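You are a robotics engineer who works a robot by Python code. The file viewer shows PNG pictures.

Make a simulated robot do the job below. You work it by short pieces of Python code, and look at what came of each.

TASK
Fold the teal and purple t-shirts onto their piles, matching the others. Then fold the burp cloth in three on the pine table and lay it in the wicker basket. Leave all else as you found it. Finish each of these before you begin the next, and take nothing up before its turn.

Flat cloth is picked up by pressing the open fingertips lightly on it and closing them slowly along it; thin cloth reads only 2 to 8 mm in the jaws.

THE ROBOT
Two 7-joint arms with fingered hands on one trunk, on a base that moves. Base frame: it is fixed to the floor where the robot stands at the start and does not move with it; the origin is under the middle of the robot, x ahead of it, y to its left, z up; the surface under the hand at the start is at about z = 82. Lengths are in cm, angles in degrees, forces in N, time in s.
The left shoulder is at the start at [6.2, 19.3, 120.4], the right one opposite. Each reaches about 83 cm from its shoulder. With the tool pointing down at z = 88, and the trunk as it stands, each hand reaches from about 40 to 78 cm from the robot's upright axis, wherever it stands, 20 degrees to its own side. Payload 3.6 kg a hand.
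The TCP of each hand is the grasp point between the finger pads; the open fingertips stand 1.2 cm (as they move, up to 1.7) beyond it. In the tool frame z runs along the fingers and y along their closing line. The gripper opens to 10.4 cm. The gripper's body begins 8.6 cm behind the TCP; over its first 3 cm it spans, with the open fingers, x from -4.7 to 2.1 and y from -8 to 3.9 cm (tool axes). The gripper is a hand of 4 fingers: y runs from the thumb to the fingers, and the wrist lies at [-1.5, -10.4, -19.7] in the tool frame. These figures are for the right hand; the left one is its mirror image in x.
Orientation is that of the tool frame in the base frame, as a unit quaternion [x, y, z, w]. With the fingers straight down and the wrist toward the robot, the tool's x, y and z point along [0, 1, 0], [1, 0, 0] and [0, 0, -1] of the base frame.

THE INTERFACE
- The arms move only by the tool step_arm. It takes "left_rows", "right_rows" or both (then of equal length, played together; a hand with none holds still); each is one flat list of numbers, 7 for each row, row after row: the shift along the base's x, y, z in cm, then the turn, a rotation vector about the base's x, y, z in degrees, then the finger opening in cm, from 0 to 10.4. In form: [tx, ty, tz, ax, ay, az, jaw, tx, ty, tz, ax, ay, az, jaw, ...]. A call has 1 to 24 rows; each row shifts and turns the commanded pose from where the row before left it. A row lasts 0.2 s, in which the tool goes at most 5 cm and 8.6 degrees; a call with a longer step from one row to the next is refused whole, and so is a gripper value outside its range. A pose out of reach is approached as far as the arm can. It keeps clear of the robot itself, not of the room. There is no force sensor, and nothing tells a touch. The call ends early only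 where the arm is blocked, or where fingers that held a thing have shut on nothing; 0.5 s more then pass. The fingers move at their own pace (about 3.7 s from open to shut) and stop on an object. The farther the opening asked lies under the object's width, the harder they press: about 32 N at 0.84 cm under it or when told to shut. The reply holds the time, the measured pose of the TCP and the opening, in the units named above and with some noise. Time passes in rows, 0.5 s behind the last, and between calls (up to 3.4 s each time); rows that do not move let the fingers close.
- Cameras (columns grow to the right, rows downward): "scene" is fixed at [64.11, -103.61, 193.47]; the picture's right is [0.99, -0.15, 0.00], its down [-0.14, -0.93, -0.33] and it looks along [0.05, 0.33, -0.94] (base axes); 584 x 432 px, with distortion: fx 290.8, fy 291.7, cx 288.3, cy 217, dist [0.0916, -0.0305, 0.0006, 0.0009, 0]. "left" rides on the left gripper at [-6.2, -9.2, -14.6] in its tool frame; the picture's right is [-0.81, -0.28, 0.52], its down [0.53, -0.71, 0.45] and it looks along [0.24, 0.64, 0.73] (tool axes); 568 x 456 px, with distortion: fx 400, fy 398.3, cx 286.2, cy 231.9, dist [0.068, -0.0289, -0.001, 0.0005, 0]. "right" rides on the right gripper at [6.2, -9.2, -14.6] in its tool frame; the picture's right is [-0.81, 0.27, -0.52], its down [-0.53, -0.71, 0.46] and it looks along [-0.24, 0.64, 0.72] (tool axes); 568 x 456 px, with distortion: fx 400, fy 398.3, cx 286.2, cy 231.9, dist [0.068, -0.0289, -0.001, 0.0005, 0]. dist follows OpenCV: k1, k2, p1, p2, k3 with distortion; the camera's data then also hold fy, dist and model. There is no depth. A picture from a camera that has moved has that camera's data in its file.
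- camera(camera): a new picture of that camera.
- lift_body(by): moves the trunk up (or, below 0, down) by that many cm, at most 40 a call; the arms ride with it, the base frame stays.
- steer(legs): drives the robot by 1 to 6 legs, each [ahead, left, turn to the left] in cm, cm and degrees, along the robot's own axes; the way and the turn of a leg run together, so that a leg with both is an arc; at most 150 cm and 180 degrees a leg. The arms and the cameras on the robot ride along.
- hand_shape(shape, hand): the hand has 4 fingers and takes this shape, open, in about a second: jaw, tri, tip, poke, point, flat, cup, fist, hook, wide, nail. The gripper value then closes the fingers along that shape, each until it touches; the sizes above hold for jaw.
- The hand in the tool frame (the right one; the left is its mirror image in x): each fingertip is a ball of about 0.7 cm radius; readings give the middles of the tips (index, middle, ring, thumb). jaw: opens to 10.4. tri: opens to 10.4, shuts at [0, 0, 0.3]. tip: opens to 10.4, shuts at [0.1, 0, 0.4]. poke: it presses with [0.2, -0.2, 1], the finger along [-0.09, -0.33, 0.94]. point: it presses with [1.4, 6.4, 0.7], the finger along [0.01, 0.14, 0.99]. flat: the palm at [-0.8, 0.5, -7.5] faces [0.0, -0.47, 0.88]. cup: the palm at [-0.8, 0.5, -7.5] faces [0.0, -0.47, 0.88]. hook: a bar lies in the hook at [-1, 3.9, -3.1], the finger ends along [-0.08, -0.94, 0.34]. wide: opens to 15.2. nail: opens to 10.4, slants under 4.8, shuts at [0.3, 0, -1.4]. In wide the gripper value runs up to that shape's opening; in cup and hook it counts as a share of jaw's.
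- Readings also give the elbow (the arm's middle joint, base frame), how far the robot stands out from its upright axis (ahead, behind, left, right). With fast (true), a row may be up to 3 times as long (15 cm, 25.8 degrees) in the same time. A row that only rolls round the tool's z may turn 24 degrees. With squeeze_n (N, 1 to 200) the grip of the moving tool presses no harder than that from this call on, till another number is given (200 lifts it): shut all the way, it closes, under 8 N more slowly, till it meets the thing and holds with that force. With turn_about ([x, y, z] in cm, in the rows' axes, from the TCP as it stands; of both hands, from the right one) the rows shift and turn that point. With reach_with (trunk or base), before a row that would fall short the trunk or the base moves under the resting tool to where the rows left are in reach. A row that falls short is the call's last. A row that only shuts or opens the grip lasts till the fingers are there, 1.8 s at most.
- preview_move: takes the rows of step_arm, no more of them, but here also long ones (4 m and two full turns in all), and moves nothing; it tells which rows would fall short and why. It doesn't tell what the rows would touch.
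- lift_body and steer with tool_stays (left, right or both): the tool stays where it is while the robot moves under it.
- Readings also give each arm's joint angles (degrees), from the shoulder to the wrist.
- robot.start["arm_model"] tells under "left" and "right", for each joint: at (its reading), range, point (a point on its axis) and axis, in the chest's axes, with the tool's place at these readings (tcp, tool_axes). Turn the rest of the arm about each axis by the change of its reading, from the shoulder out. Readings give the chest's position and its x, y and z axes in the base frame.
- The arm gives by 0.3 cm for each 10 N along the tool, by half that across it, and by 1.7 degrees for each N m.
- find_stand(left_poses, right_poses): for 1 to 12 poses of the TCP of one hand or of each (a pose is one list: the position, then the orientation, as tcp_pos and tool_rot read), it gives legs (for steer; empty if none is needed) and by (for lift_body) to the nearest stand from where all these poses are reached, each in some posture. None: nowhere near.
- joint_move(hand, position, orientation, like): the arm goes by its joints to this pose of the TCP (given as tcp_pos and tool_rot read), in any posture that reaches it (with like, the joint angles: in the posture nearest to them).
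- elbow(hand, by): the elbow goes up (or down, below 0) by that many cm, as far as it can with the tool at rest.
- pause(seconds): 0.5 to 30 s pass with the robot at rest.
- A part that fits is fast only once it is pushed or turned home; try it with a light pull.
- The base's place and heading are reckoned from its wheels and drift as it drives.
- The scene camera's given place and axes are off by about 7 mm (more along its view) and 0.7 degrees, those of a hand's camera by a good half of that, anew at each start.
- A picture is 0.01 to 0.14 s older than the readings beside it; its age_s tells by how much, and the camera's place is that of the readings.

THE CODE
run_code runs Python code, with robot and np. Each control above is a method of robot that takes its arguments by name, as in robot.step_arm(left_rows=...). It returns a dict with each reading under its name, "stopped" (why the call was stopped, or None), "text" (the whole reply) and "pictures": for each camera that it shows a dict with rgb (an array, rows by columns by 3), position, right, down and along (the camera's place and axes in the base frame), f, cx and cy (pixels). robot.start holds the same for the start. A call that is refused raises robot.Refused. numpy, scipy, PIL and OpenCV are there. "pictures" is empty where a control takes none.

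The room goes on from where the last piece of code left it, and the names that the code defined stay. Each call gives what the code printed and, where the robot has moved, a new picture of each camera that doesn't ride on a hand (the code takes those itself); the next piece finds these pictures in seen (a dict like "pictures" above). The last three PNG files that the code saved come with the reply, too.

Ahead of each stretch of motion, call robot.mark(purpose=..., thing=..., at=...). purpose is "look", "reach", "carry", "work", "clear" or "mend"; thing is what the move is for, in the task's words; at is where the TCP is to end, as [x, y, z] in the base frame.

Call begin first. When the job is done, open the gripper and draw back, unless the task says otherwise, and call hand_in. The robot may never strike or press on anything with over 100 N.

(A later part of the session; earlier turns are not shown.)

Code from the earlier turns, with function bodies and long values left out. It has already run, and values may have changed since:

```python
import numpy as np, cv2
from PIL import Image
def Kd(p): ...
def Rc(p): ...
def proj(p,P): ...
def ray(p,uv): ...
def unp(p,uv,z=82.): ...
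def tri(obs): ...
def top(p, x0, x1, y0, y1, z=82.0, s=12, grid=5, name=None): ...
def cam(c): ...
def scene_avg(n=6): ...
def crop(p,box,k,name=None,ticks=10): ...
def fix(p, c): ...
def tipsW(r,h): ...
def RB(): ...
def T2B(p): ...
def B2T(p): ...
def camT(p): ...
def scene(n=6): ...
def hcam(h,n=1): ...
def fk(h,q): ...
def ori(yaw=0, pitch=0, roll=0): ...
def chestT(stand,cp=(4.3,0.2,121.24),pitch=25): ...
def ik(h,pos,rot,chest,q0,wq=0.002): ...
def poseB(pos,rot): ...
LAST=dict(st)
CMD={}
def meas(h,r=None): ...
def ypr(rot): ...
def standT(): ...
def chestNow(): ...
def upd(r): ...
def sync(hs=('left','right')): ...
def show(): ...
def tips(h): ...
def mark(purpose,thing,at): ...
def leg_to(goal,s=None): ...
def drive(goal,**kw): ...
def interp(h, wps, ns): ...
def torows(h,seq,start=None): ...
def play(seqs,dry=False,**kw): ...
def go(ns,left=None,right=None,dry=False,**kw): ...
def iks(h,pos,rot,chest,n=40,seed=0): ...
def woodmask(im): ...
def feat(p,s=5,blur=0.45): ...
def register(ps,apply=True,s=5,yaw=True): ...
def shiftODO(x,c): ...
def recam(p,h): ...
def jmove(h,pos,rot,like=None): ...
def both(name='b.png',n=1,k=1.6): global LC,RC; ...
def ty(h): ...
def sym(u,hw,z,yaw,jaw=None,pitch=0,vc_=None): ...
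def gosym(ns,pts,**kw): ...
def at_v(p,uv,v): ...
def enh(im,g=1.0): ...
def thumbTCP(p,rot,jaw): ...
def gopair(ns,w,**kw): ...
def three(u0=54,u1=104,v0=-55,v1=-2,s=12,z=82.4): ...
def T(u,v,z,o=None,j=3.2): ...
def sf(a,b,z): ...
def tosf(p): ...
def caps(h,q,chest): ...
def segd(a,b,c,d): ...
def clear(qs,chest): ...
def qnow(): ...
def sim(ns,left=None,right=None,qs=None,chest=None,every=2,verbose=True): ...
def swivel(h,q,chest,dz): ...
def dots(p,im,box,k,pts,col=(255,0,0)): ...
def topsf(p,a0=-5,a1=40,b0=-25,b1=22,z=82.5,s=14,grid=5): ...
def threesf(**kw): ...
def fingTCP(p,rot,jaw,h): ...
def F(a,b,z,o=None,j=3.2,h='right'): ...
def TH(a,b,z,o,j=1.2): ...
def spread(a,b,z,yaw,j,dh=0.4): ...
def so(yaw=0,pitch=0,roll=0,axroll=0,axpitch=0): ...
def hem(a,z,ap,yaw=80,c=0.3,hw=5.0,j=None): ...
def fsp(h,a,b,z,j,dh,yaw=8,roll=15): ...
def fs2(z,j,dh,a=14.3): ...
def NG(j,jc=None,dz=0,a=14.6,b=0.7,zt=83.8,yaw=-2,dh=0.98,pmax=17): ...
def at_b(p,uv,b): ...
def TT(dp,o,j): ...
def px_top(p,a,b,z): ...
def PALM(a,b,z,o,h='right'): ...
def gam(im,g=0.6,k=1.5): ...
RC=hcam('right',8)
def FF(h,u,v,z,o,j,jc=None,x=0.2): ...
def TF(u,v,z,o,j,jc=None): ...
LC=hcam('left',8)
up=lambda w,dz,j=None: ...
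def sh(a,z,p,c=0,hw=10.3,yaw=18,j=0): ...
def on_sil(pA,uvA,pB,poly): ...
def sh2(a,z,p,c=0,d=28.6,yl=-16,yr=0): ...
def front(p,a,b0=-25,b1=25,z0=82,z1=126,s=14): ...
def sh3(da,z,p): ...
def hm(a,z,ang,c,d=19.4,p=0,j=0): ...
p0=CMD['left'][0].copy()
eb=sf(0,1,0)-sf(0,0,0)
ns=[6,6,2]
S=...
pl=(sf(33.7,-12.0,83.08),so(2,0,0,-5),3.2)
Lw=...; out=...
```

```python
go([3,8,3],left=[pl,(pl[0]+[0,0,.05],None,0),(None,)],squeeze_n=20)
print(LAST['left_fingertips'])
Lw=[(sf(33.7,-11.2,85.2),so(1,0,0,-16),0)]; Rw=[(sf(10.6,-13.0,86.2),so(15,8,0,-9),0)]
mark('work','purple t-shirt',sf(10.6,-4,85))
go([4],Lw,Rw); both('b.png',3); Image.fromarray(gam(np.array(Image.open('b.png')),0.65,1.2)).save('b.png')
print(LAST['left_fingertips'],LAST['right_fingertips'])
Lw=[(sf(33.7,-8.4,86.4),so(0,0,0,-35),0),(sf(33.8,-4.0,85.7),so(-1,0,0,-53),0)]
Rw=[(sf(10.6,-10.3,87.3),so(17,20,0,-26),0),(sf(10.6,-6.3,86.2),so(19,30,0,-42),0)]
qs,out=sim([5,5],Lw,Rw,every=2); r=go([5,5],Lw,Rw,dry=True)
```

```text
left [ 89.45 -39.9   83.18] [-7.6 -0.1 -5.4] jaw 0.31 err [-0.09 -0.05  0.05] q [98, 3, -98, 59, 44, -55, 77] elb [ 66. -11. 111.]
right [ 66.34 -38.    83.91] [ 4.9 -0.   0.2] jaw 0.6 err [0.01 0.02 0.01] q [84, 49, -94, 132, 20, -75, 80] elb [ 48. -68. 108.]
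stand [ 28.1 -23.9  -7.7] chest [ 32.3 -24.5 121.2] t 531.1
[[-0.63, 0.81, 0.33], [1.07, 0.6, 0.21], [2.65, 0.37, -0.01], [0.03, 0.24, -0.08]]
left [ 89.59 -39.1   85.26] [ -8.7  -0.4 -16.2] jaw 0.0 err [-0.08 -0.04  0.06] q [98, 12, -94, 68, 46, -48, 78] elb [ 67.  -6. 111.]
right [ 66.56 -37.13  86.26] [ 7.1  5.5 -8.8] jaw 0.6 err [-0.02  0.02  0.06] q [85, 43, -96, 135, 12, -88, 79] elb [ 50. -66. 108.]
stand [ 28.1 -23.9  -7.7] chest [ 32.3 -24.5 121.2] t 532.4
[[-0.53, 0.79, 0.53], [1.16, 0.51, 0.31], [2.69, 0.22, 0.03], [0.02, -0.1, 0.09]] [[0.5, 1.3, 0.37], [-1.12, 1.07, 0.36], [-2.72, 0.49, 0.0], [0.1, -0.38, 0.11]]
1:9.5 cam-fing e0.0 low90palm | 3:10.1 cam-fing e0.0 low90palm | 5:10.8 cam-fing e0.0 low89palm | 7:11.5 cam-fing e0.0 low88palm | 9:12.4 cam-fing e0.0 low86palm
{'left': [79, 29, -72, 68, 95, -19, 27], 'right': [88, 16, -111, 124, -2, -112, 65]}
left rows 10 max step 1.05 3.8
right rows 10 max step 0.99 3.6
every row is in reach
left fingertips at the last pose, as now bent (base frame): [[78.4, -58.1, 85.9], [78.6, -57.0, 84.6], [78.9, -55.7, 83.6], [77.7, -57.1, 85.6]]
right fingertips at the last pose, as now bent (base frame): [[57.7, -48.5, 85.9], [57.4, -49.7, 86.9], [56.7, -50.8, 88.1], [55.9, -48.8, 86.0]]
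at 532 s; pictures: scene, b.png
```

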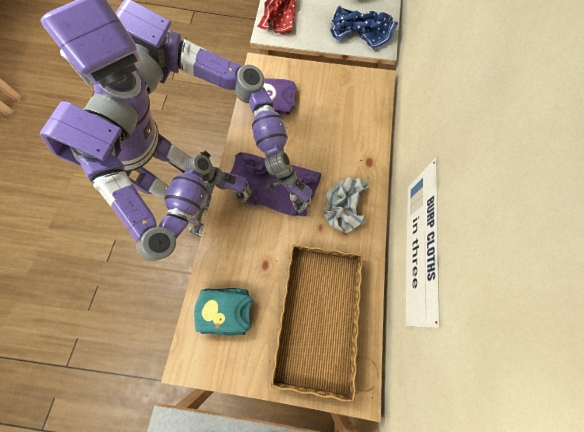

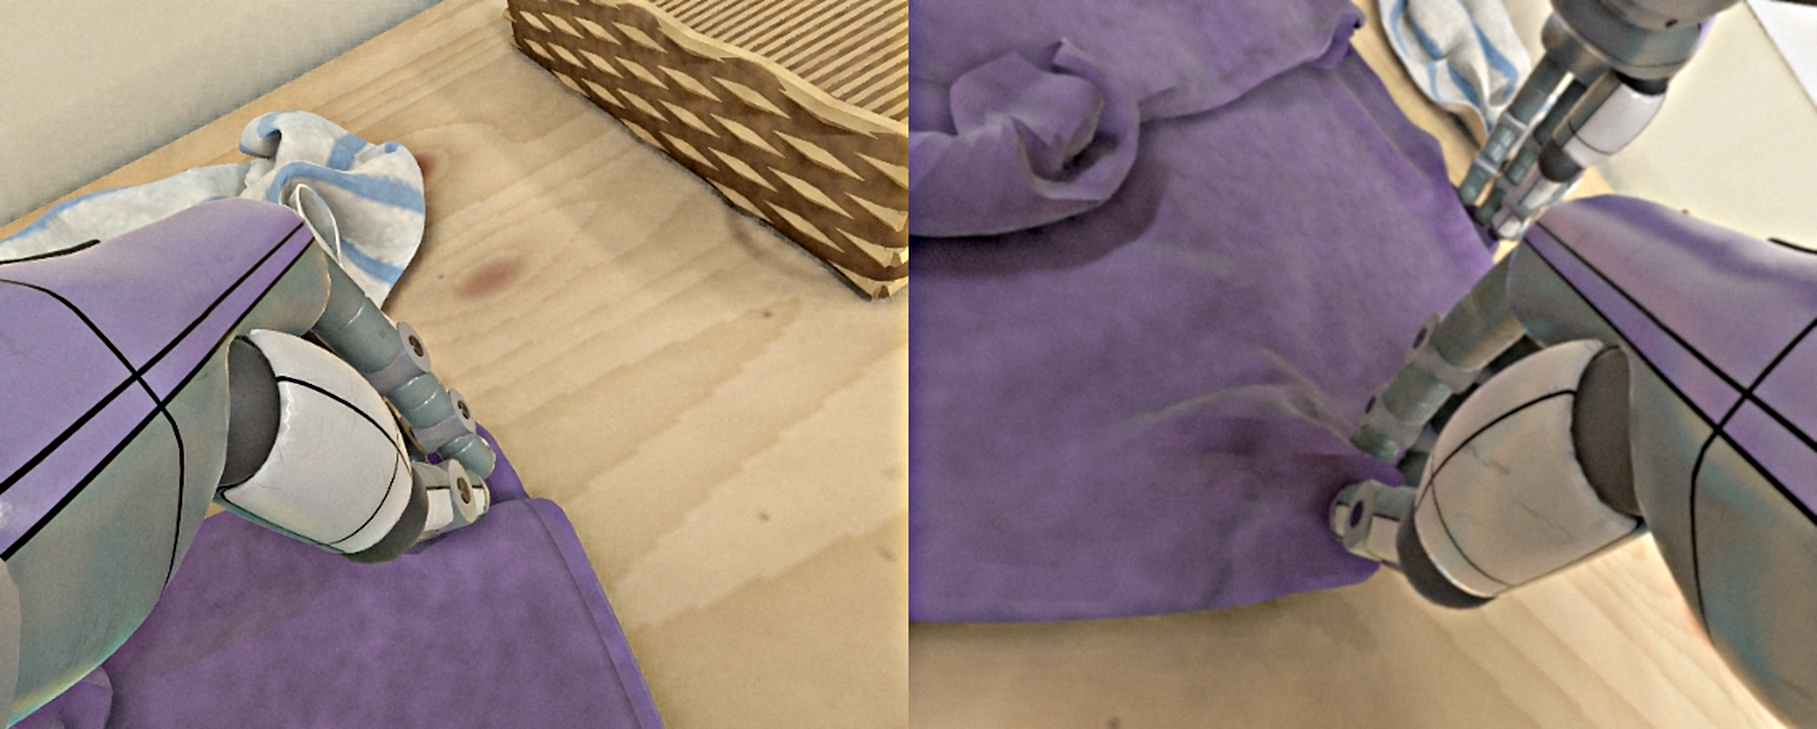

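```python
mark('mend','purple t-shirt',sf(33.5,-11.8,83.1))
go([6],left=[(sf(33.5,-11.5,85.2),so(-4,0,0,-2),3.8)],right=[(sf(10.6,-13.4,85.2),so(15,5,0,-6),0)])
both('b.png',3); S=scene(6); Image.fromarray(np.hstack([gam(topsf(p,a0=14,a1=42,b0=-20,b1=2,s=26,z=82.8,grid=2),0.6,1.3) for p in (S,LC,RC)])).save('a.png')
Image.fromarray(gam(np.array(Image.open('b.png')),0.65,1.2)).save('b.png')
for h_ in CMD: print([np.r_[tosf(t),round(t[2],1)] for t in tips(h_)])
```

```text
left [ 89.35 -39.34  85.24] [-13.6   0.1  -2.2] jaw 3.37 err [-0.07 -0.02  0.04] q [101, 5, -99, 63, 47, -55, 71] elb [ 67. -10. 113.]
right [ 66.52 -37.54  85.18] [ 6.6  3.5 -5.9] jaw 0.59 err [-0.    0.   -0.02] q [84, 45, -95, 134, 14, -83, 79] elb [ 49. -66. 108.]
stand [ 28.1 -23.9  -7.7] chest [ 32.3 -24.5 121.3] t 534.2
[array([ 35.9, -12.4,  84.9]), array([ 36.2, -10.6,  84.8]), array([36.2, -9.1, 85.1]), array([ 30.8, -11.3,  84.9])]
[array([ 11.7, -12.6,  84.8]), array([ 12. , -14.2,  85. ]), array([ 11.8, -15.9,  85.5]), array([ 10.2, -13.4,  85. ])]
at 534 s; pictures: scene, a.png, b.png
```

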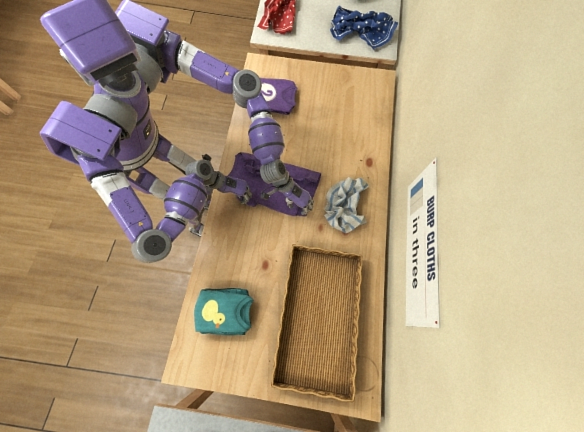

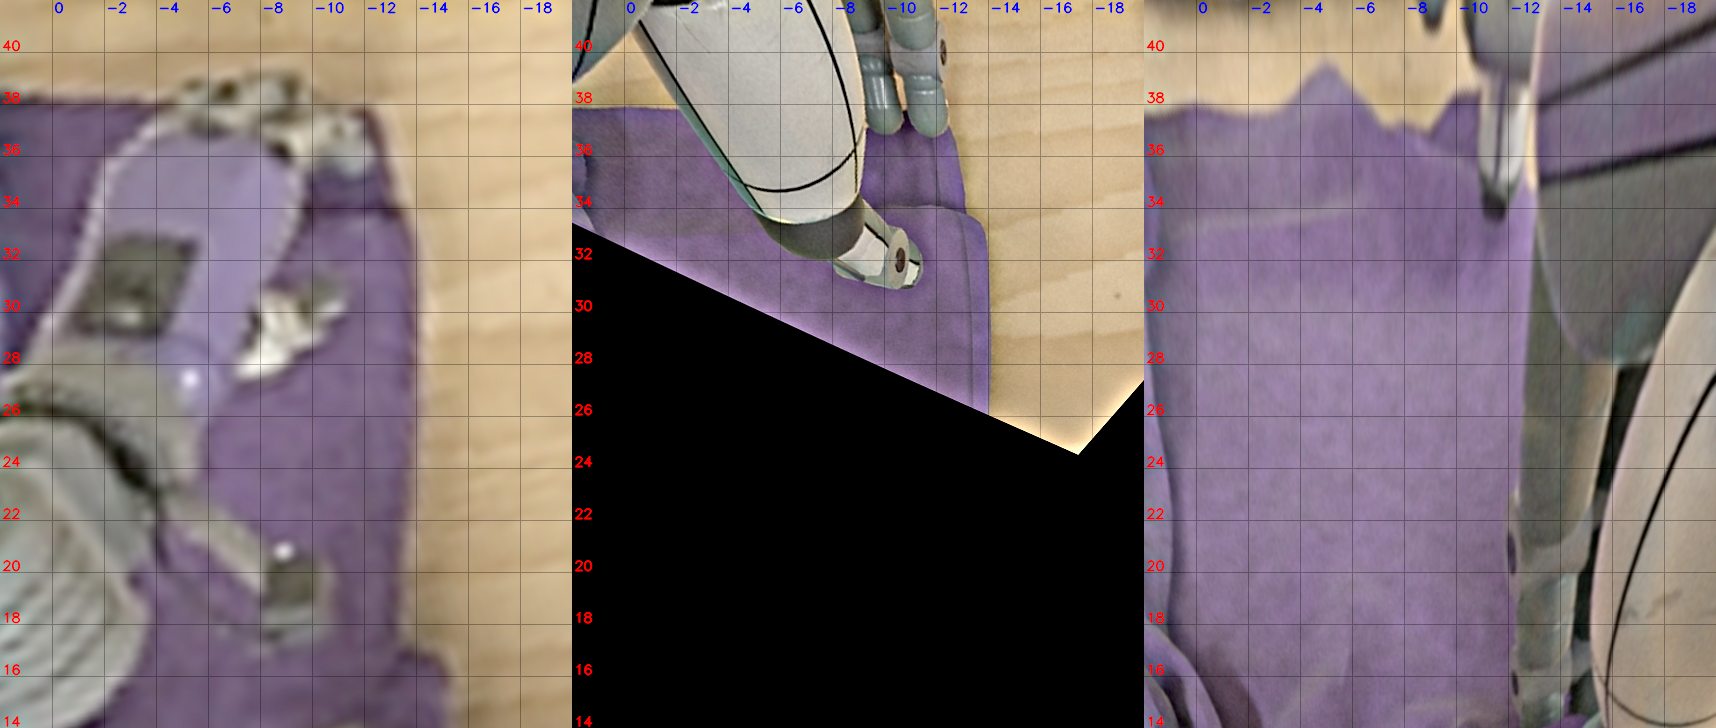

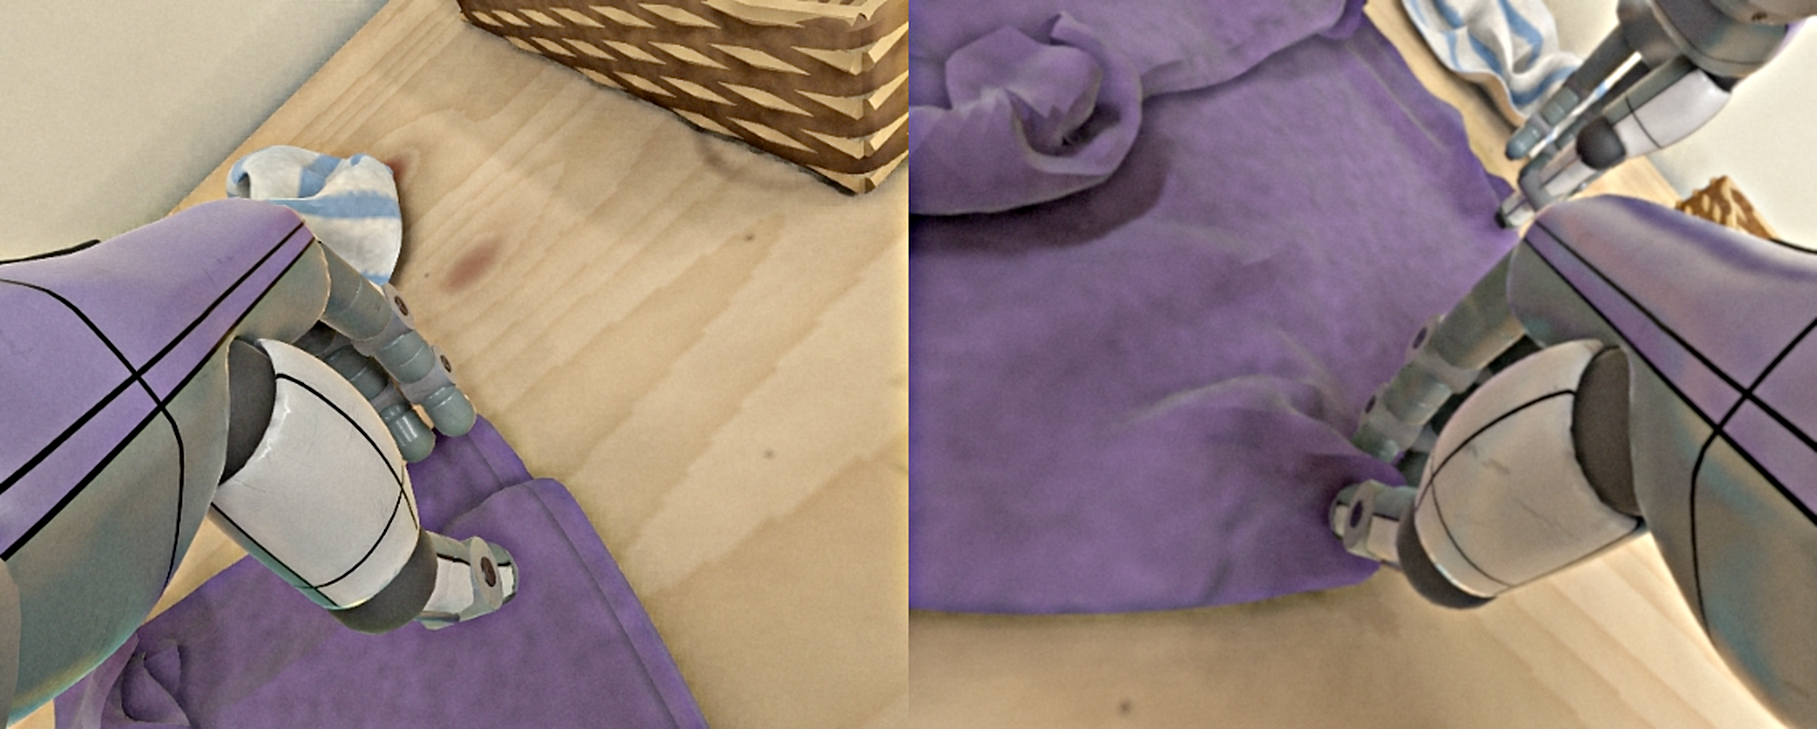

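```python
pl=(sf(33.1,-12.1,83.0),so(5,0,0,0),3.8)
go([4,9,3],left=[pl,(pl[0]+[0,0,.08],None,0),(None,)],squeeze_n=20)
print(LAST['left_fingertips'])
Lw=[(sf(33.3,-11.4,85.2),so(3,0,0,-14),0)]; Rw=[(sf(10.6,-13.0,86.2),so(15,8,0,-9),0)]
mark('work','purple t-shirt',sf(10.6,-4,85))
go([4],Lw,Rw); both('b.png',3); Image.fromarray(gam(np.array(Image.open('b.png')),0.65,1.2)).save('b.png')
print(LAST['left_fingertips'],LAST['right_fingertips'])
```

```text
left [ 88.88 -39.88  83.26] [-4.5  0.2 -0.4] jaw 0.6 err [-0.05 -0.03  0.18] q [99, -1, -100, 57, 43, -61, 79] elb [ 66. -13. 111.]
right [ 66.5  -37.5   85.23] [ 6.6  3.6 -5.9] jaw 0.59 err [-0.01  0.04  0.03] q [84, 45, -95, 134, 14, -83, 79] elb [ 49. -66. 108.]
stand [ 28.1 -23.9  -7.7] chest [ 32.2 -24.5 121.3] t 538.2
[[-0.64, 0.98, 0.38], [1.12, 0.97, 0.23], [2.8, 0.59, 0.09], [-0.14, -0.37, 0.07]]
left [ 89.13 -39.22  85.18] [ -6.5  -0.6 -14.1] jaw 0.55 err [-0.12 -0.03 -0.02] q [98, 10, -94, 68, 44, -52, 81] elb [ 66.  -7. 111.]
right [ 66.58 -37.19  86.21] [ 6.9  5.8 -8.7] jaw 0.59 err [-0.   -0.05  0.01] q [84, 43, -96, 135, 12, -88, 79] elb [ 50. -66. 108.]
stand [ 28.1 -23.9  -7.7] chest [ 32.3 -24.5 121.3] t 539.6
[[-0.74, 1.0, 0.42], [1.1, 0.89, 0.24], [2.82, 0.51, -0.02], [-0.15, -0.52, 0.1]] [[0.5, 1.3, 0.37], [-1.12, 1.07, 0.36], [-2.72, 0.49, 0.0], [0.1, -0.38, 0.11]]
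at 540 s; pictures: scene, b.png
```

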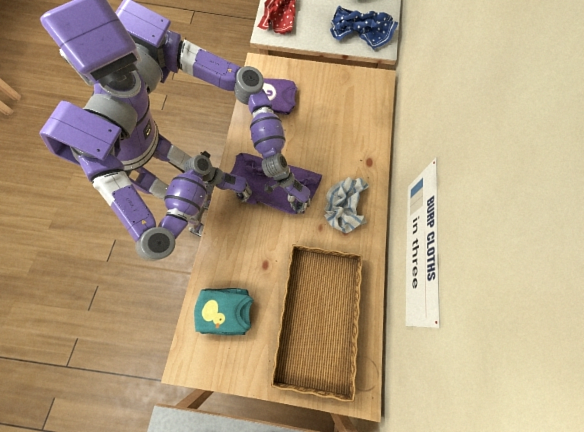

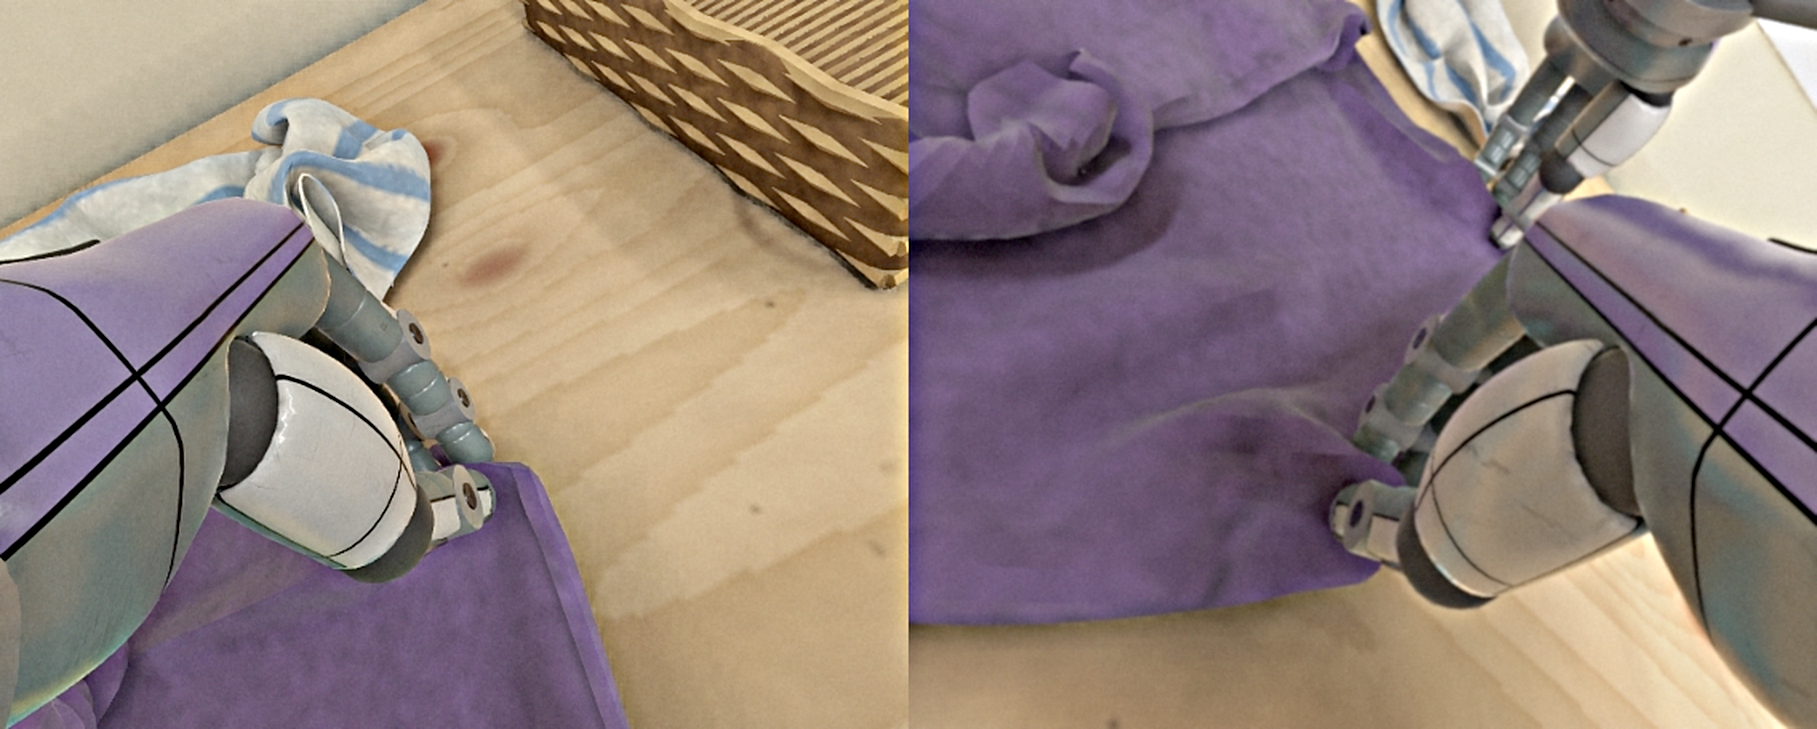

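```python
Lw=[(sf(33.4,-8.6,86.6),so(1,0,0,-42),0),(sf(33.5,-4.0,86.2),so(-1,0,0,-64),0)]
Rw=[(sf(10.6,-10.3,87.3),so(17,20,0,-26),0),(sf(10.6,-6.3,86.2),so(19,30,0,-42),0)]
qs,out=sim([6,6],Lw,Rw,every=2); r=go([6,6],Lw,Rw,dry=True)
if max(o_[4] for o_ in out)<0.2 and min(o_[1] for o_ in out)>1 and min(o_[5] for o_ in out)>84.4 and 'every row' in r['text']:
    go([6,6],Lw,Rw); both('b.png',3); Image.fromarray(gam(np.array(Image.open('b.png')),0.65,1.2)).save('b.png')
    S=scene(6); Image.fromarray(np.hstack([gam(topsf(p,a0=-2,a1=42,b0=-18,b1=20,s=16,z=83.0,grid=2),0.6,1.3) for p in (S,LC,RC)])).save('a.png')
```

```text
1:9.3 cam-fing e0.0 low90palm | 3:9.9 cam-fing e0.0 low90palm | 5:10.6 cam-fing e0.0 low89palm | 7:11.2 cam-fing e0.0 low88palm | 9:12.0 cam-fing e0.0 low87palm | 11:12.4 fore-fing e0.0 low85palm
{'left': [67, 25, -53, 62, 111, -26, 3], 'right': [87, 16, -111, 124, -3, -111, 65]}
left rows 12 max step 0.91 4.7
right rows 12 max step 0.83 3.0
every row is in reach
left fingertips at the last pose, as now bent (base frame): [[78.4, -58.0, 86.7], [78.7, -57.2, 85.1], [78.8, -56.1, 83.7], [77.3, -56.9, 86.3]]
right fingertips at the last pose, as now bent (base frame): [[57.7, -48.5, 85.9], [57.4, -49.7, 86.8], [56.7, -50.8, 88.0], [55.9, -48.8, 86.0]]
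left [ 90.53 -31.91  86.2 ] [ -9.6   0.9 -64.6] jaw 0.55 err [-0.1   0.01  0.  ] q [70, 26, -59, 62, 120, -23, -1] elb [ 60.   3. 101.]
right [ 67.58 -30.52  86.2 ] [ 24.5  10.4 -39.9] jaw 0.57 err [-0.07  0.    0.  ] q [88, 16, -112, 124, -2, -111, 65] elb [ 57. -53. 106.]
stand [ 28.1 -23.9  -7.7] chest [ 32.3 -24.5 121.3] t 542.4
at 543 s; pictures: scene, b.png, a.png
```

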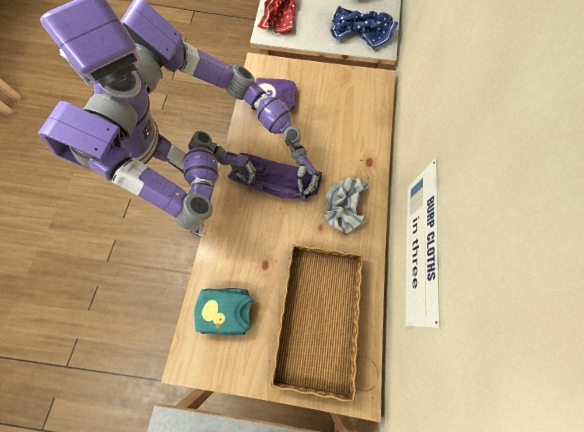

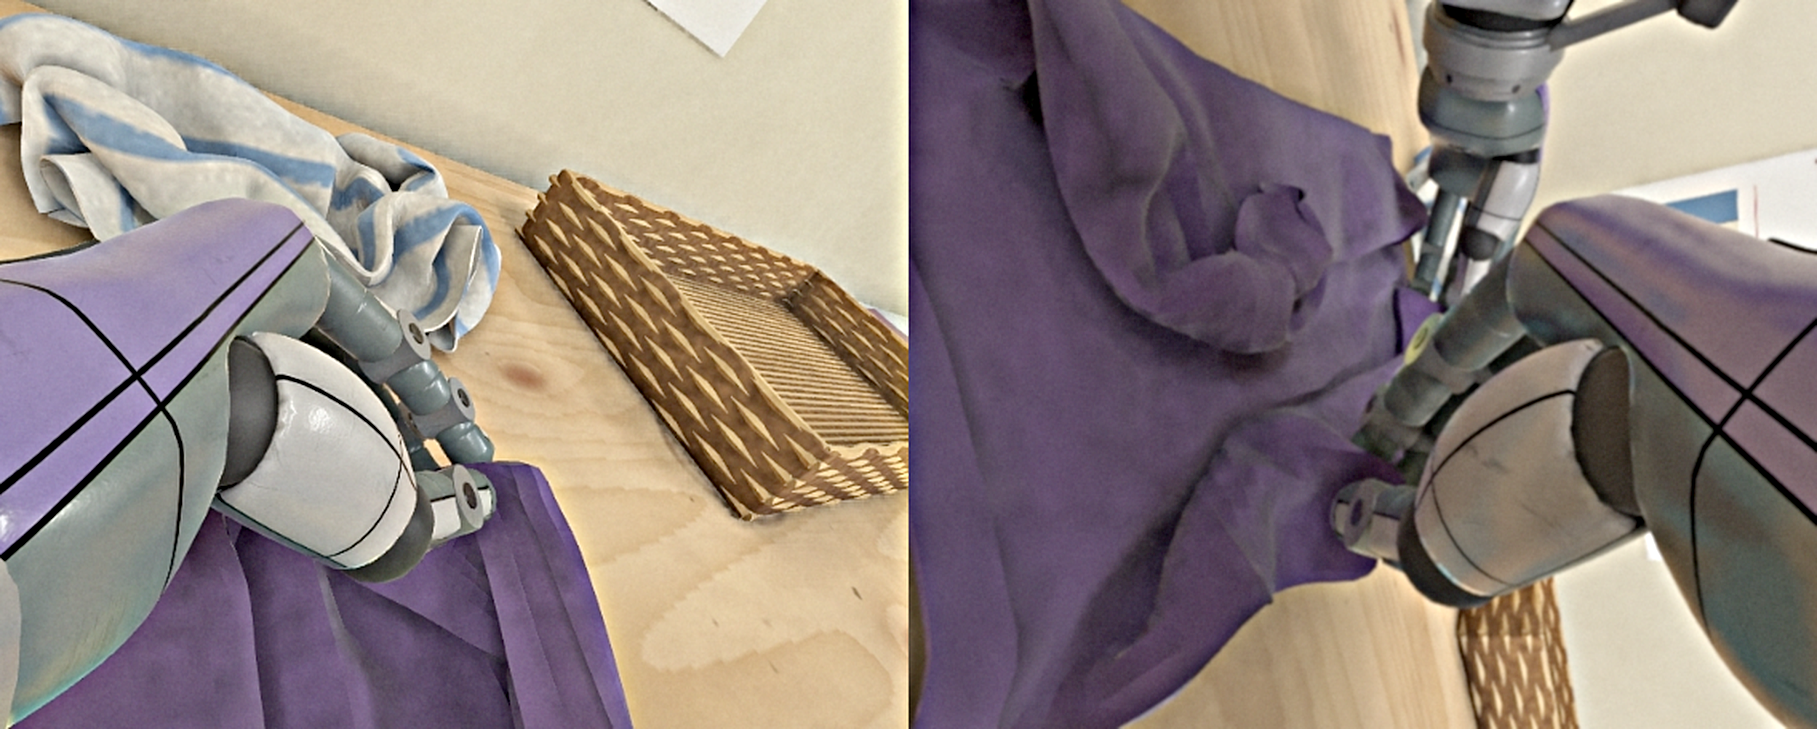

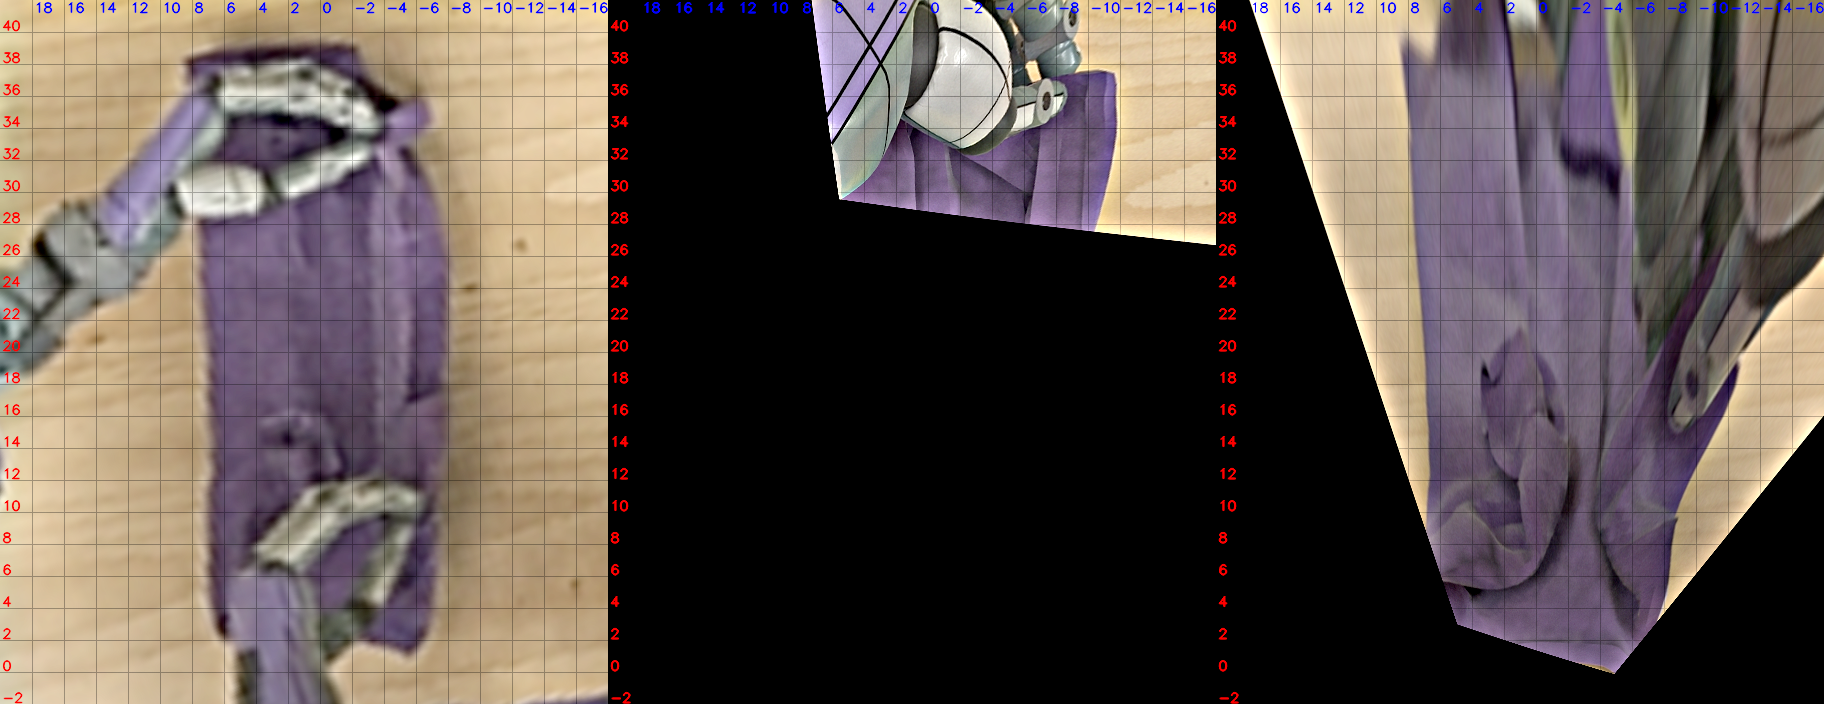

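```python
Rw=[(sf(10.6,-5.9,85.9),so(19,30,0,-42),0.6),(sf(10.6,-5.7,85.9),so(19,30,0,-42),3.2),(sf(10.6,-4.6,89.3),so(22,26,0,-33),3.4),(sf(11.5,-7,92.5),so(45,10,0,-10),3.6),(sf(13,-8,92),so(72,2,0,0),4.0)]
ns=[2,6,4,6,5]
qs,out=sim(ns,right=Rw,every=2); r=go(ns,right=Rw,dry=True)
if max(o_[4] for o_ in out)<0.3 and min(o_[1] for o_ in out)>1 and 'every row' in r['text']:
    mark('mend','purple t-shirt',Rw[-1][0])
    go(ns,right=Rw); both('b.png',3); Image.fromarray(gam(np.array(Image.open('b.png')),0.65,1.2)).save('b.png')
    S=scene(6); Image.fromarray(np.hstack([gam(topsf(p,a0=-2,a1=42,b0=-18,b1=20,s=16,z=83.0,grid=2),0.6,1.3) for p in (S,LC,RC)])).save('a.png')
```

```text
0:12.6 fore-fing e0.0 low89cam | 2:12.4 fore-fing e0.0 low89cam | 4:12.4 fore-fing e0.0 low89cam | 6:12.3 fore-fing e0.0 low89cam | 8:12.2 fore-fing e0.0 low90palm | 10:11.3 cam-fing e0.0 low93palm | 12:11.0 cam-fing e0.0 low95palm | 14:11.1 cam-fing e0.0 low97palm | 16:11.6 cam-fing e0.0 low98palm | 18:11.7 cam-fing e0.0 low98palm | 20:11.5 cam-fing e0.0 low98palm | 22:11.2 cam-fing e0.0 low97palm
{'left': [70, 26, -59, 62, 120, -23, -1], 'right': [99, 47, -89, 119, 75, -47, 1]}
right rows 23 max step 1.18 5.5
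every row is in reach
right fingertips at the last pose, as now bent (base frame): [[58.2, -50.1, 91.7], [59.2, -51.3, 91.7], [59.9, -52.9, 92.1], [57.3, -51.6, 91.9]]
left [ 90.53 -31.92  86.19] [ -9.6   1.  -64.3] jaw 0.55 err [-0.09  0.   -0.01] q [70, 27, -60, 63, 120, -22, -1] elb [ 60.   3. 101.]
right [ 69.77 -32.61  92.04] [63.   2.4 -0. ] jaw 3.9 err [ 0.02 -0.02  0.04] q [103, 48, -93, 119, 76, -44, 2] elb [ 51. -68. 115.]
stand [ 28.1 -23.9  -7.7] chest [ 32.3 -24.5 121.2] t 548.8
at 549 s; pictures: scene, b.png, a.png
```

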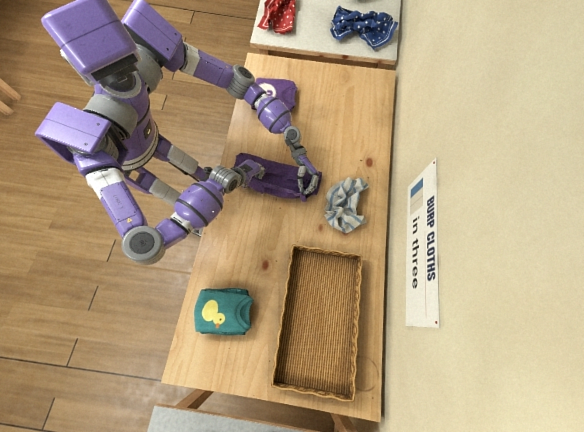

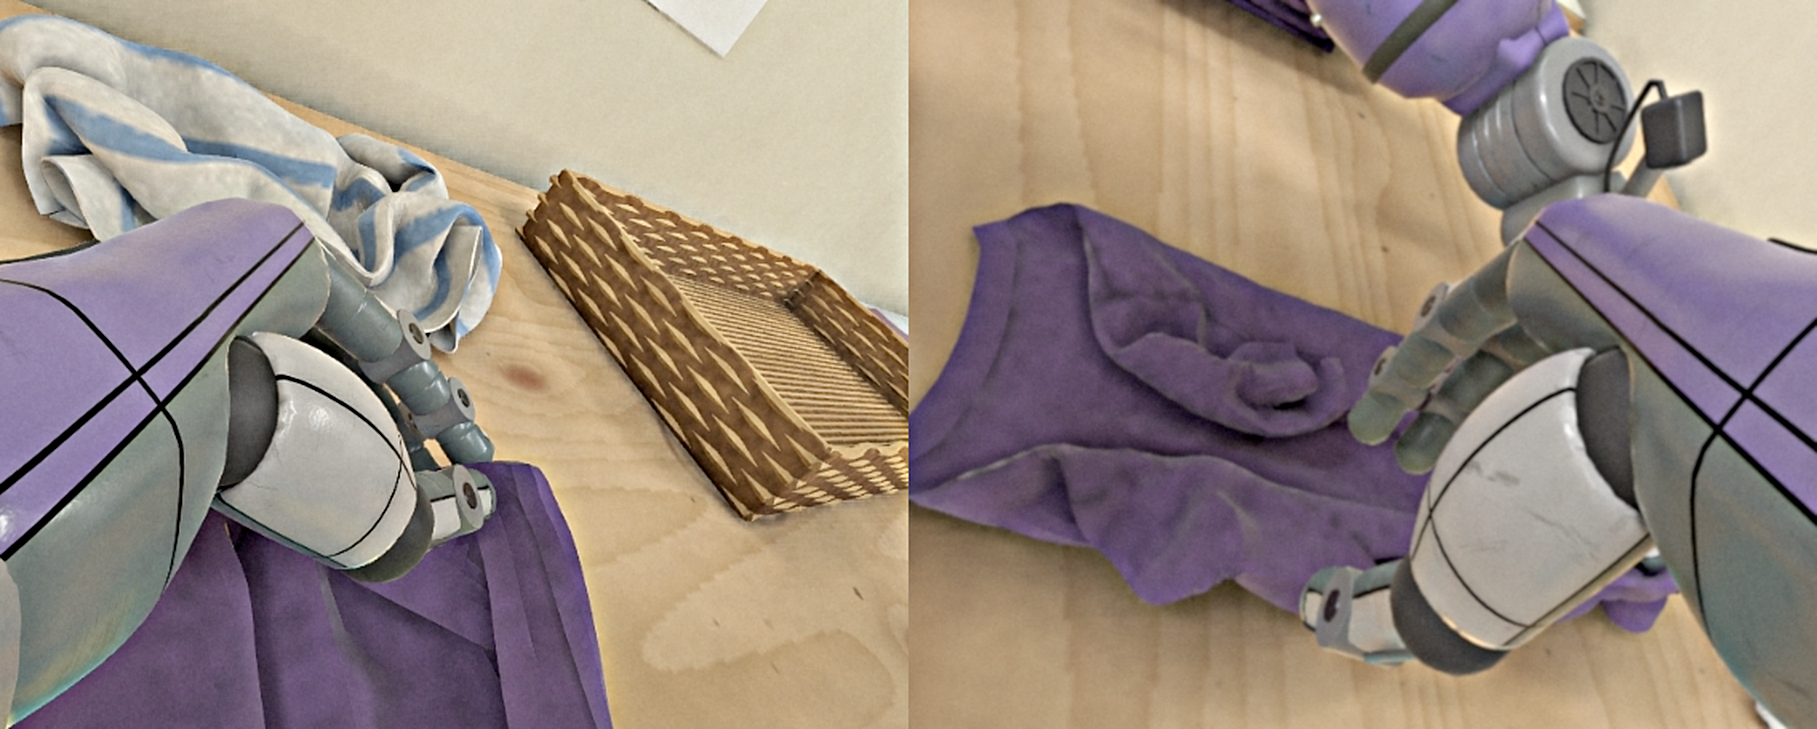

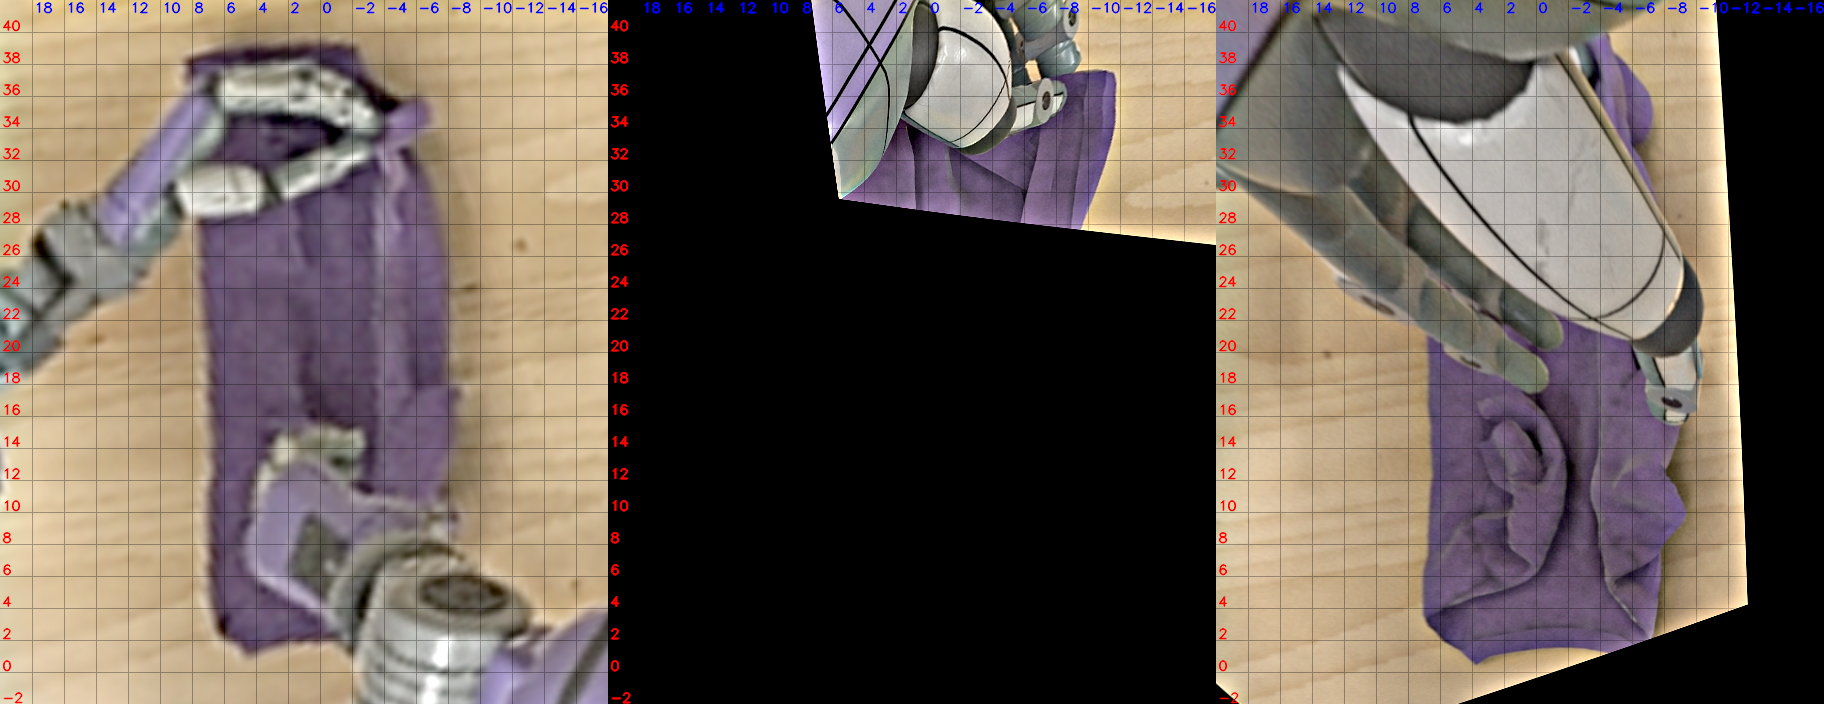

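```python
RC0=RC
Rw=[(sf(12,-12,87.2),so(86,32),4.5)]
ns=[7]
qs,out=sim(ns,right=Rw,every=2); r=go(ns,right=Rw,dry=True)
if max(o_[4] for o_ in out)<0.3 and min(o_[1] for o_ in out)>1 and 'every row' in r['text']:
    mark('reach','purple t-shirt',sf(12,-7,85))
    go(ns,right=Rw); both('b.png',3); Image.fromarray(gam(np.array(Image.open('b.png')),0.65,1.2)).save('b.png')
    S=scene(6); Image.fromarray(np.hstack([gam(topsf(p,a0=-2,a1=42,b0=-18,b1=12,s=18,z=84.5,grid=2),0.6,1.3) for p in (S,RC0,RC)])).save('a.png')
    print([np.r_[tosf(t),round(t[2],1)] for t in tips('right')])
```

```text
0:12.1 cam-fing e0.0 low97palm | 2:13.6 thumb-fing e0.0 low95palm | 4:14.5 thumb-fing e0.0 low93palm | 6:15.5 thumb-fing e0.0 low90palm
{'left': [70, 27, -60, 63, 120, -22, -1], 'right': [64, 56, -65, 103, 132, -40, -84]}
right rows 7 max step 0.9 4.7
every row is in reach
right fingertips at the last pose, as now bent (base frame): [[55.7, -52.0, 88.3], [57.2, -52.9, 88.3], [58.6, -53.9, 88.6], [53.9, -56.4, 85.5]]
left [ 90.53 -31.94  86.19] [ -9.6   1.  -64.3] jaw 0.55 err [-0.1  -0.02 -0.01] q [70, 27, -60, 63, 120, -22, -1] elb [ 60.   3. 101.]
right [ 68.07 -36.43  87.17] [77.2 32.1 -0.1] jaw 4.37 err [-0.06 -0.05 -0.03] q [67, 57, -70, 103, 136, -38, -87] elb [ 42. -70. 107.]
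stand [ 28.1 -23.9  -7.7] chest [ 32.3 -24.5 121.2] t 550.6
[array([11.5, -9.4, 88.4]), array([13.2, -9.5, 88.4]), array([14.8, -9.7, 88.8]), array([ 11.8, -14.4,  85.4])]
at 551 s; pictures: scene, b.png, a.png
```

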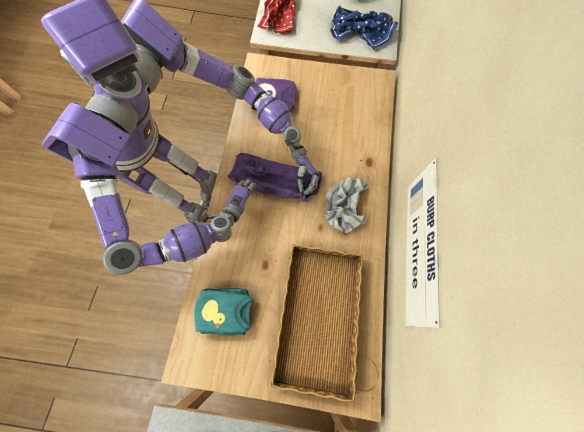

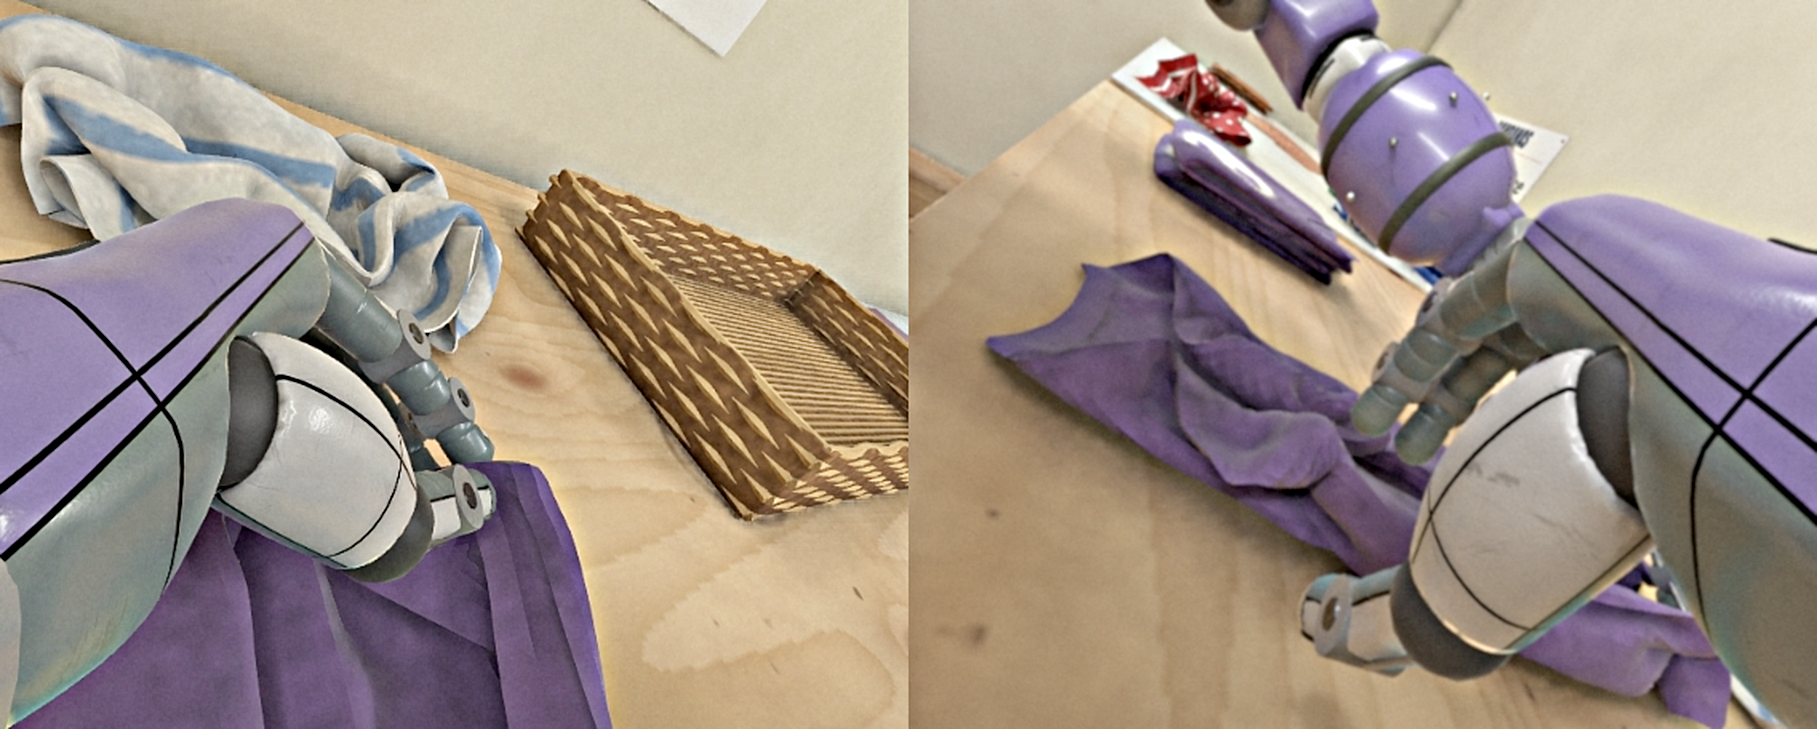

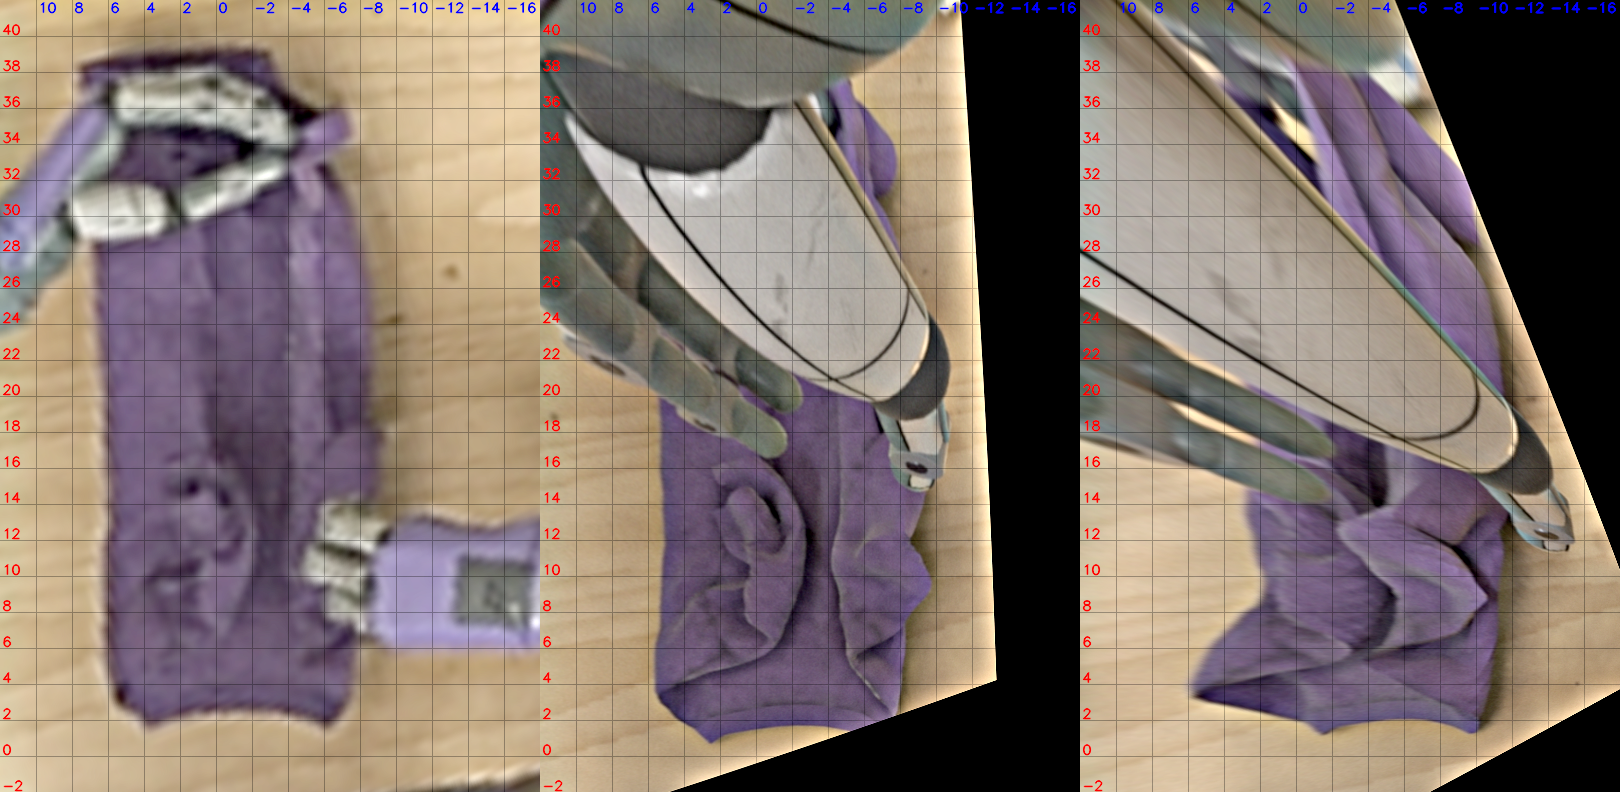

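```python
f_=lambda x,y:np.array([x-909,y])/1.6
for n_,p1,p2 in (('tip',(1150,602),(1232,484)),('notch',(1232,577),(1312,489)),('bump',(1215,490),(1335,425))):
    X,e=tri([(RC0,f_(*p1)),(RC,f_(*p2))]); print(n_,tosf(X),round(X[2],1),e)
for pt in ((1050,392),(1150,455),(1250,515),(1330,552),(1355,573),(1540,662),(1640,697)): print(pt,[tosf(unp(RC,[f_(*pt)],z)[0]) for z in (82.3,83,84)])
Image.fromarray(gam(crop(RC,(30,150,330,400),4,ticks=20),0.55,1.4)).save('a.png')
Image.fromarray(gam(crop(RC,(360,330,568,456),5,ticks=20),0.55,1.4)).save('c.png')
```

```text
tip [ 9.4 -9.5] 83.9 [array([-3.9, -0.8]), array([3.7, 1.4])]
notch [11.9 -8.5] 84.5 [array([-2. , -0.6]), array([2. , 0.7])]
bump [11.2 -6.2] 86.0 [array([10.7,  4.1]), array([-9.7, -4.7])]
(1050, 392) [array([ 3.1, -7.1]), array([ 3.2, -8.3]), array([ 3.3, -9.9])]
(1150, 455) [array([ 6.8, -7.7]), array([ 6.7, -8.8]), array([  6.5, -10.4])]
(1250, 515) [array([10.7, -8.2]), array([10.4, -9.3]), array([  9.9, -10.8])]
(1330, 552) [array([14.1, -8. ]), array([13.6, -9.1]), array([ 12.8, -10.6])]
(1355, 573) [array([15.2, -8.4]), array([14.6, -9.5]), array([ 13.7, -11. ])]
(1540, 662) [array([24.7, -7.9]), array([23.5, -9. ]), array([ 21.9, -10.6])]
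(1640, 697) [array([31.6, -6.6]), array([30. , -7.7]), array([27.9, -9.4])]
at 551 s; pictures: a.png, c.png
```

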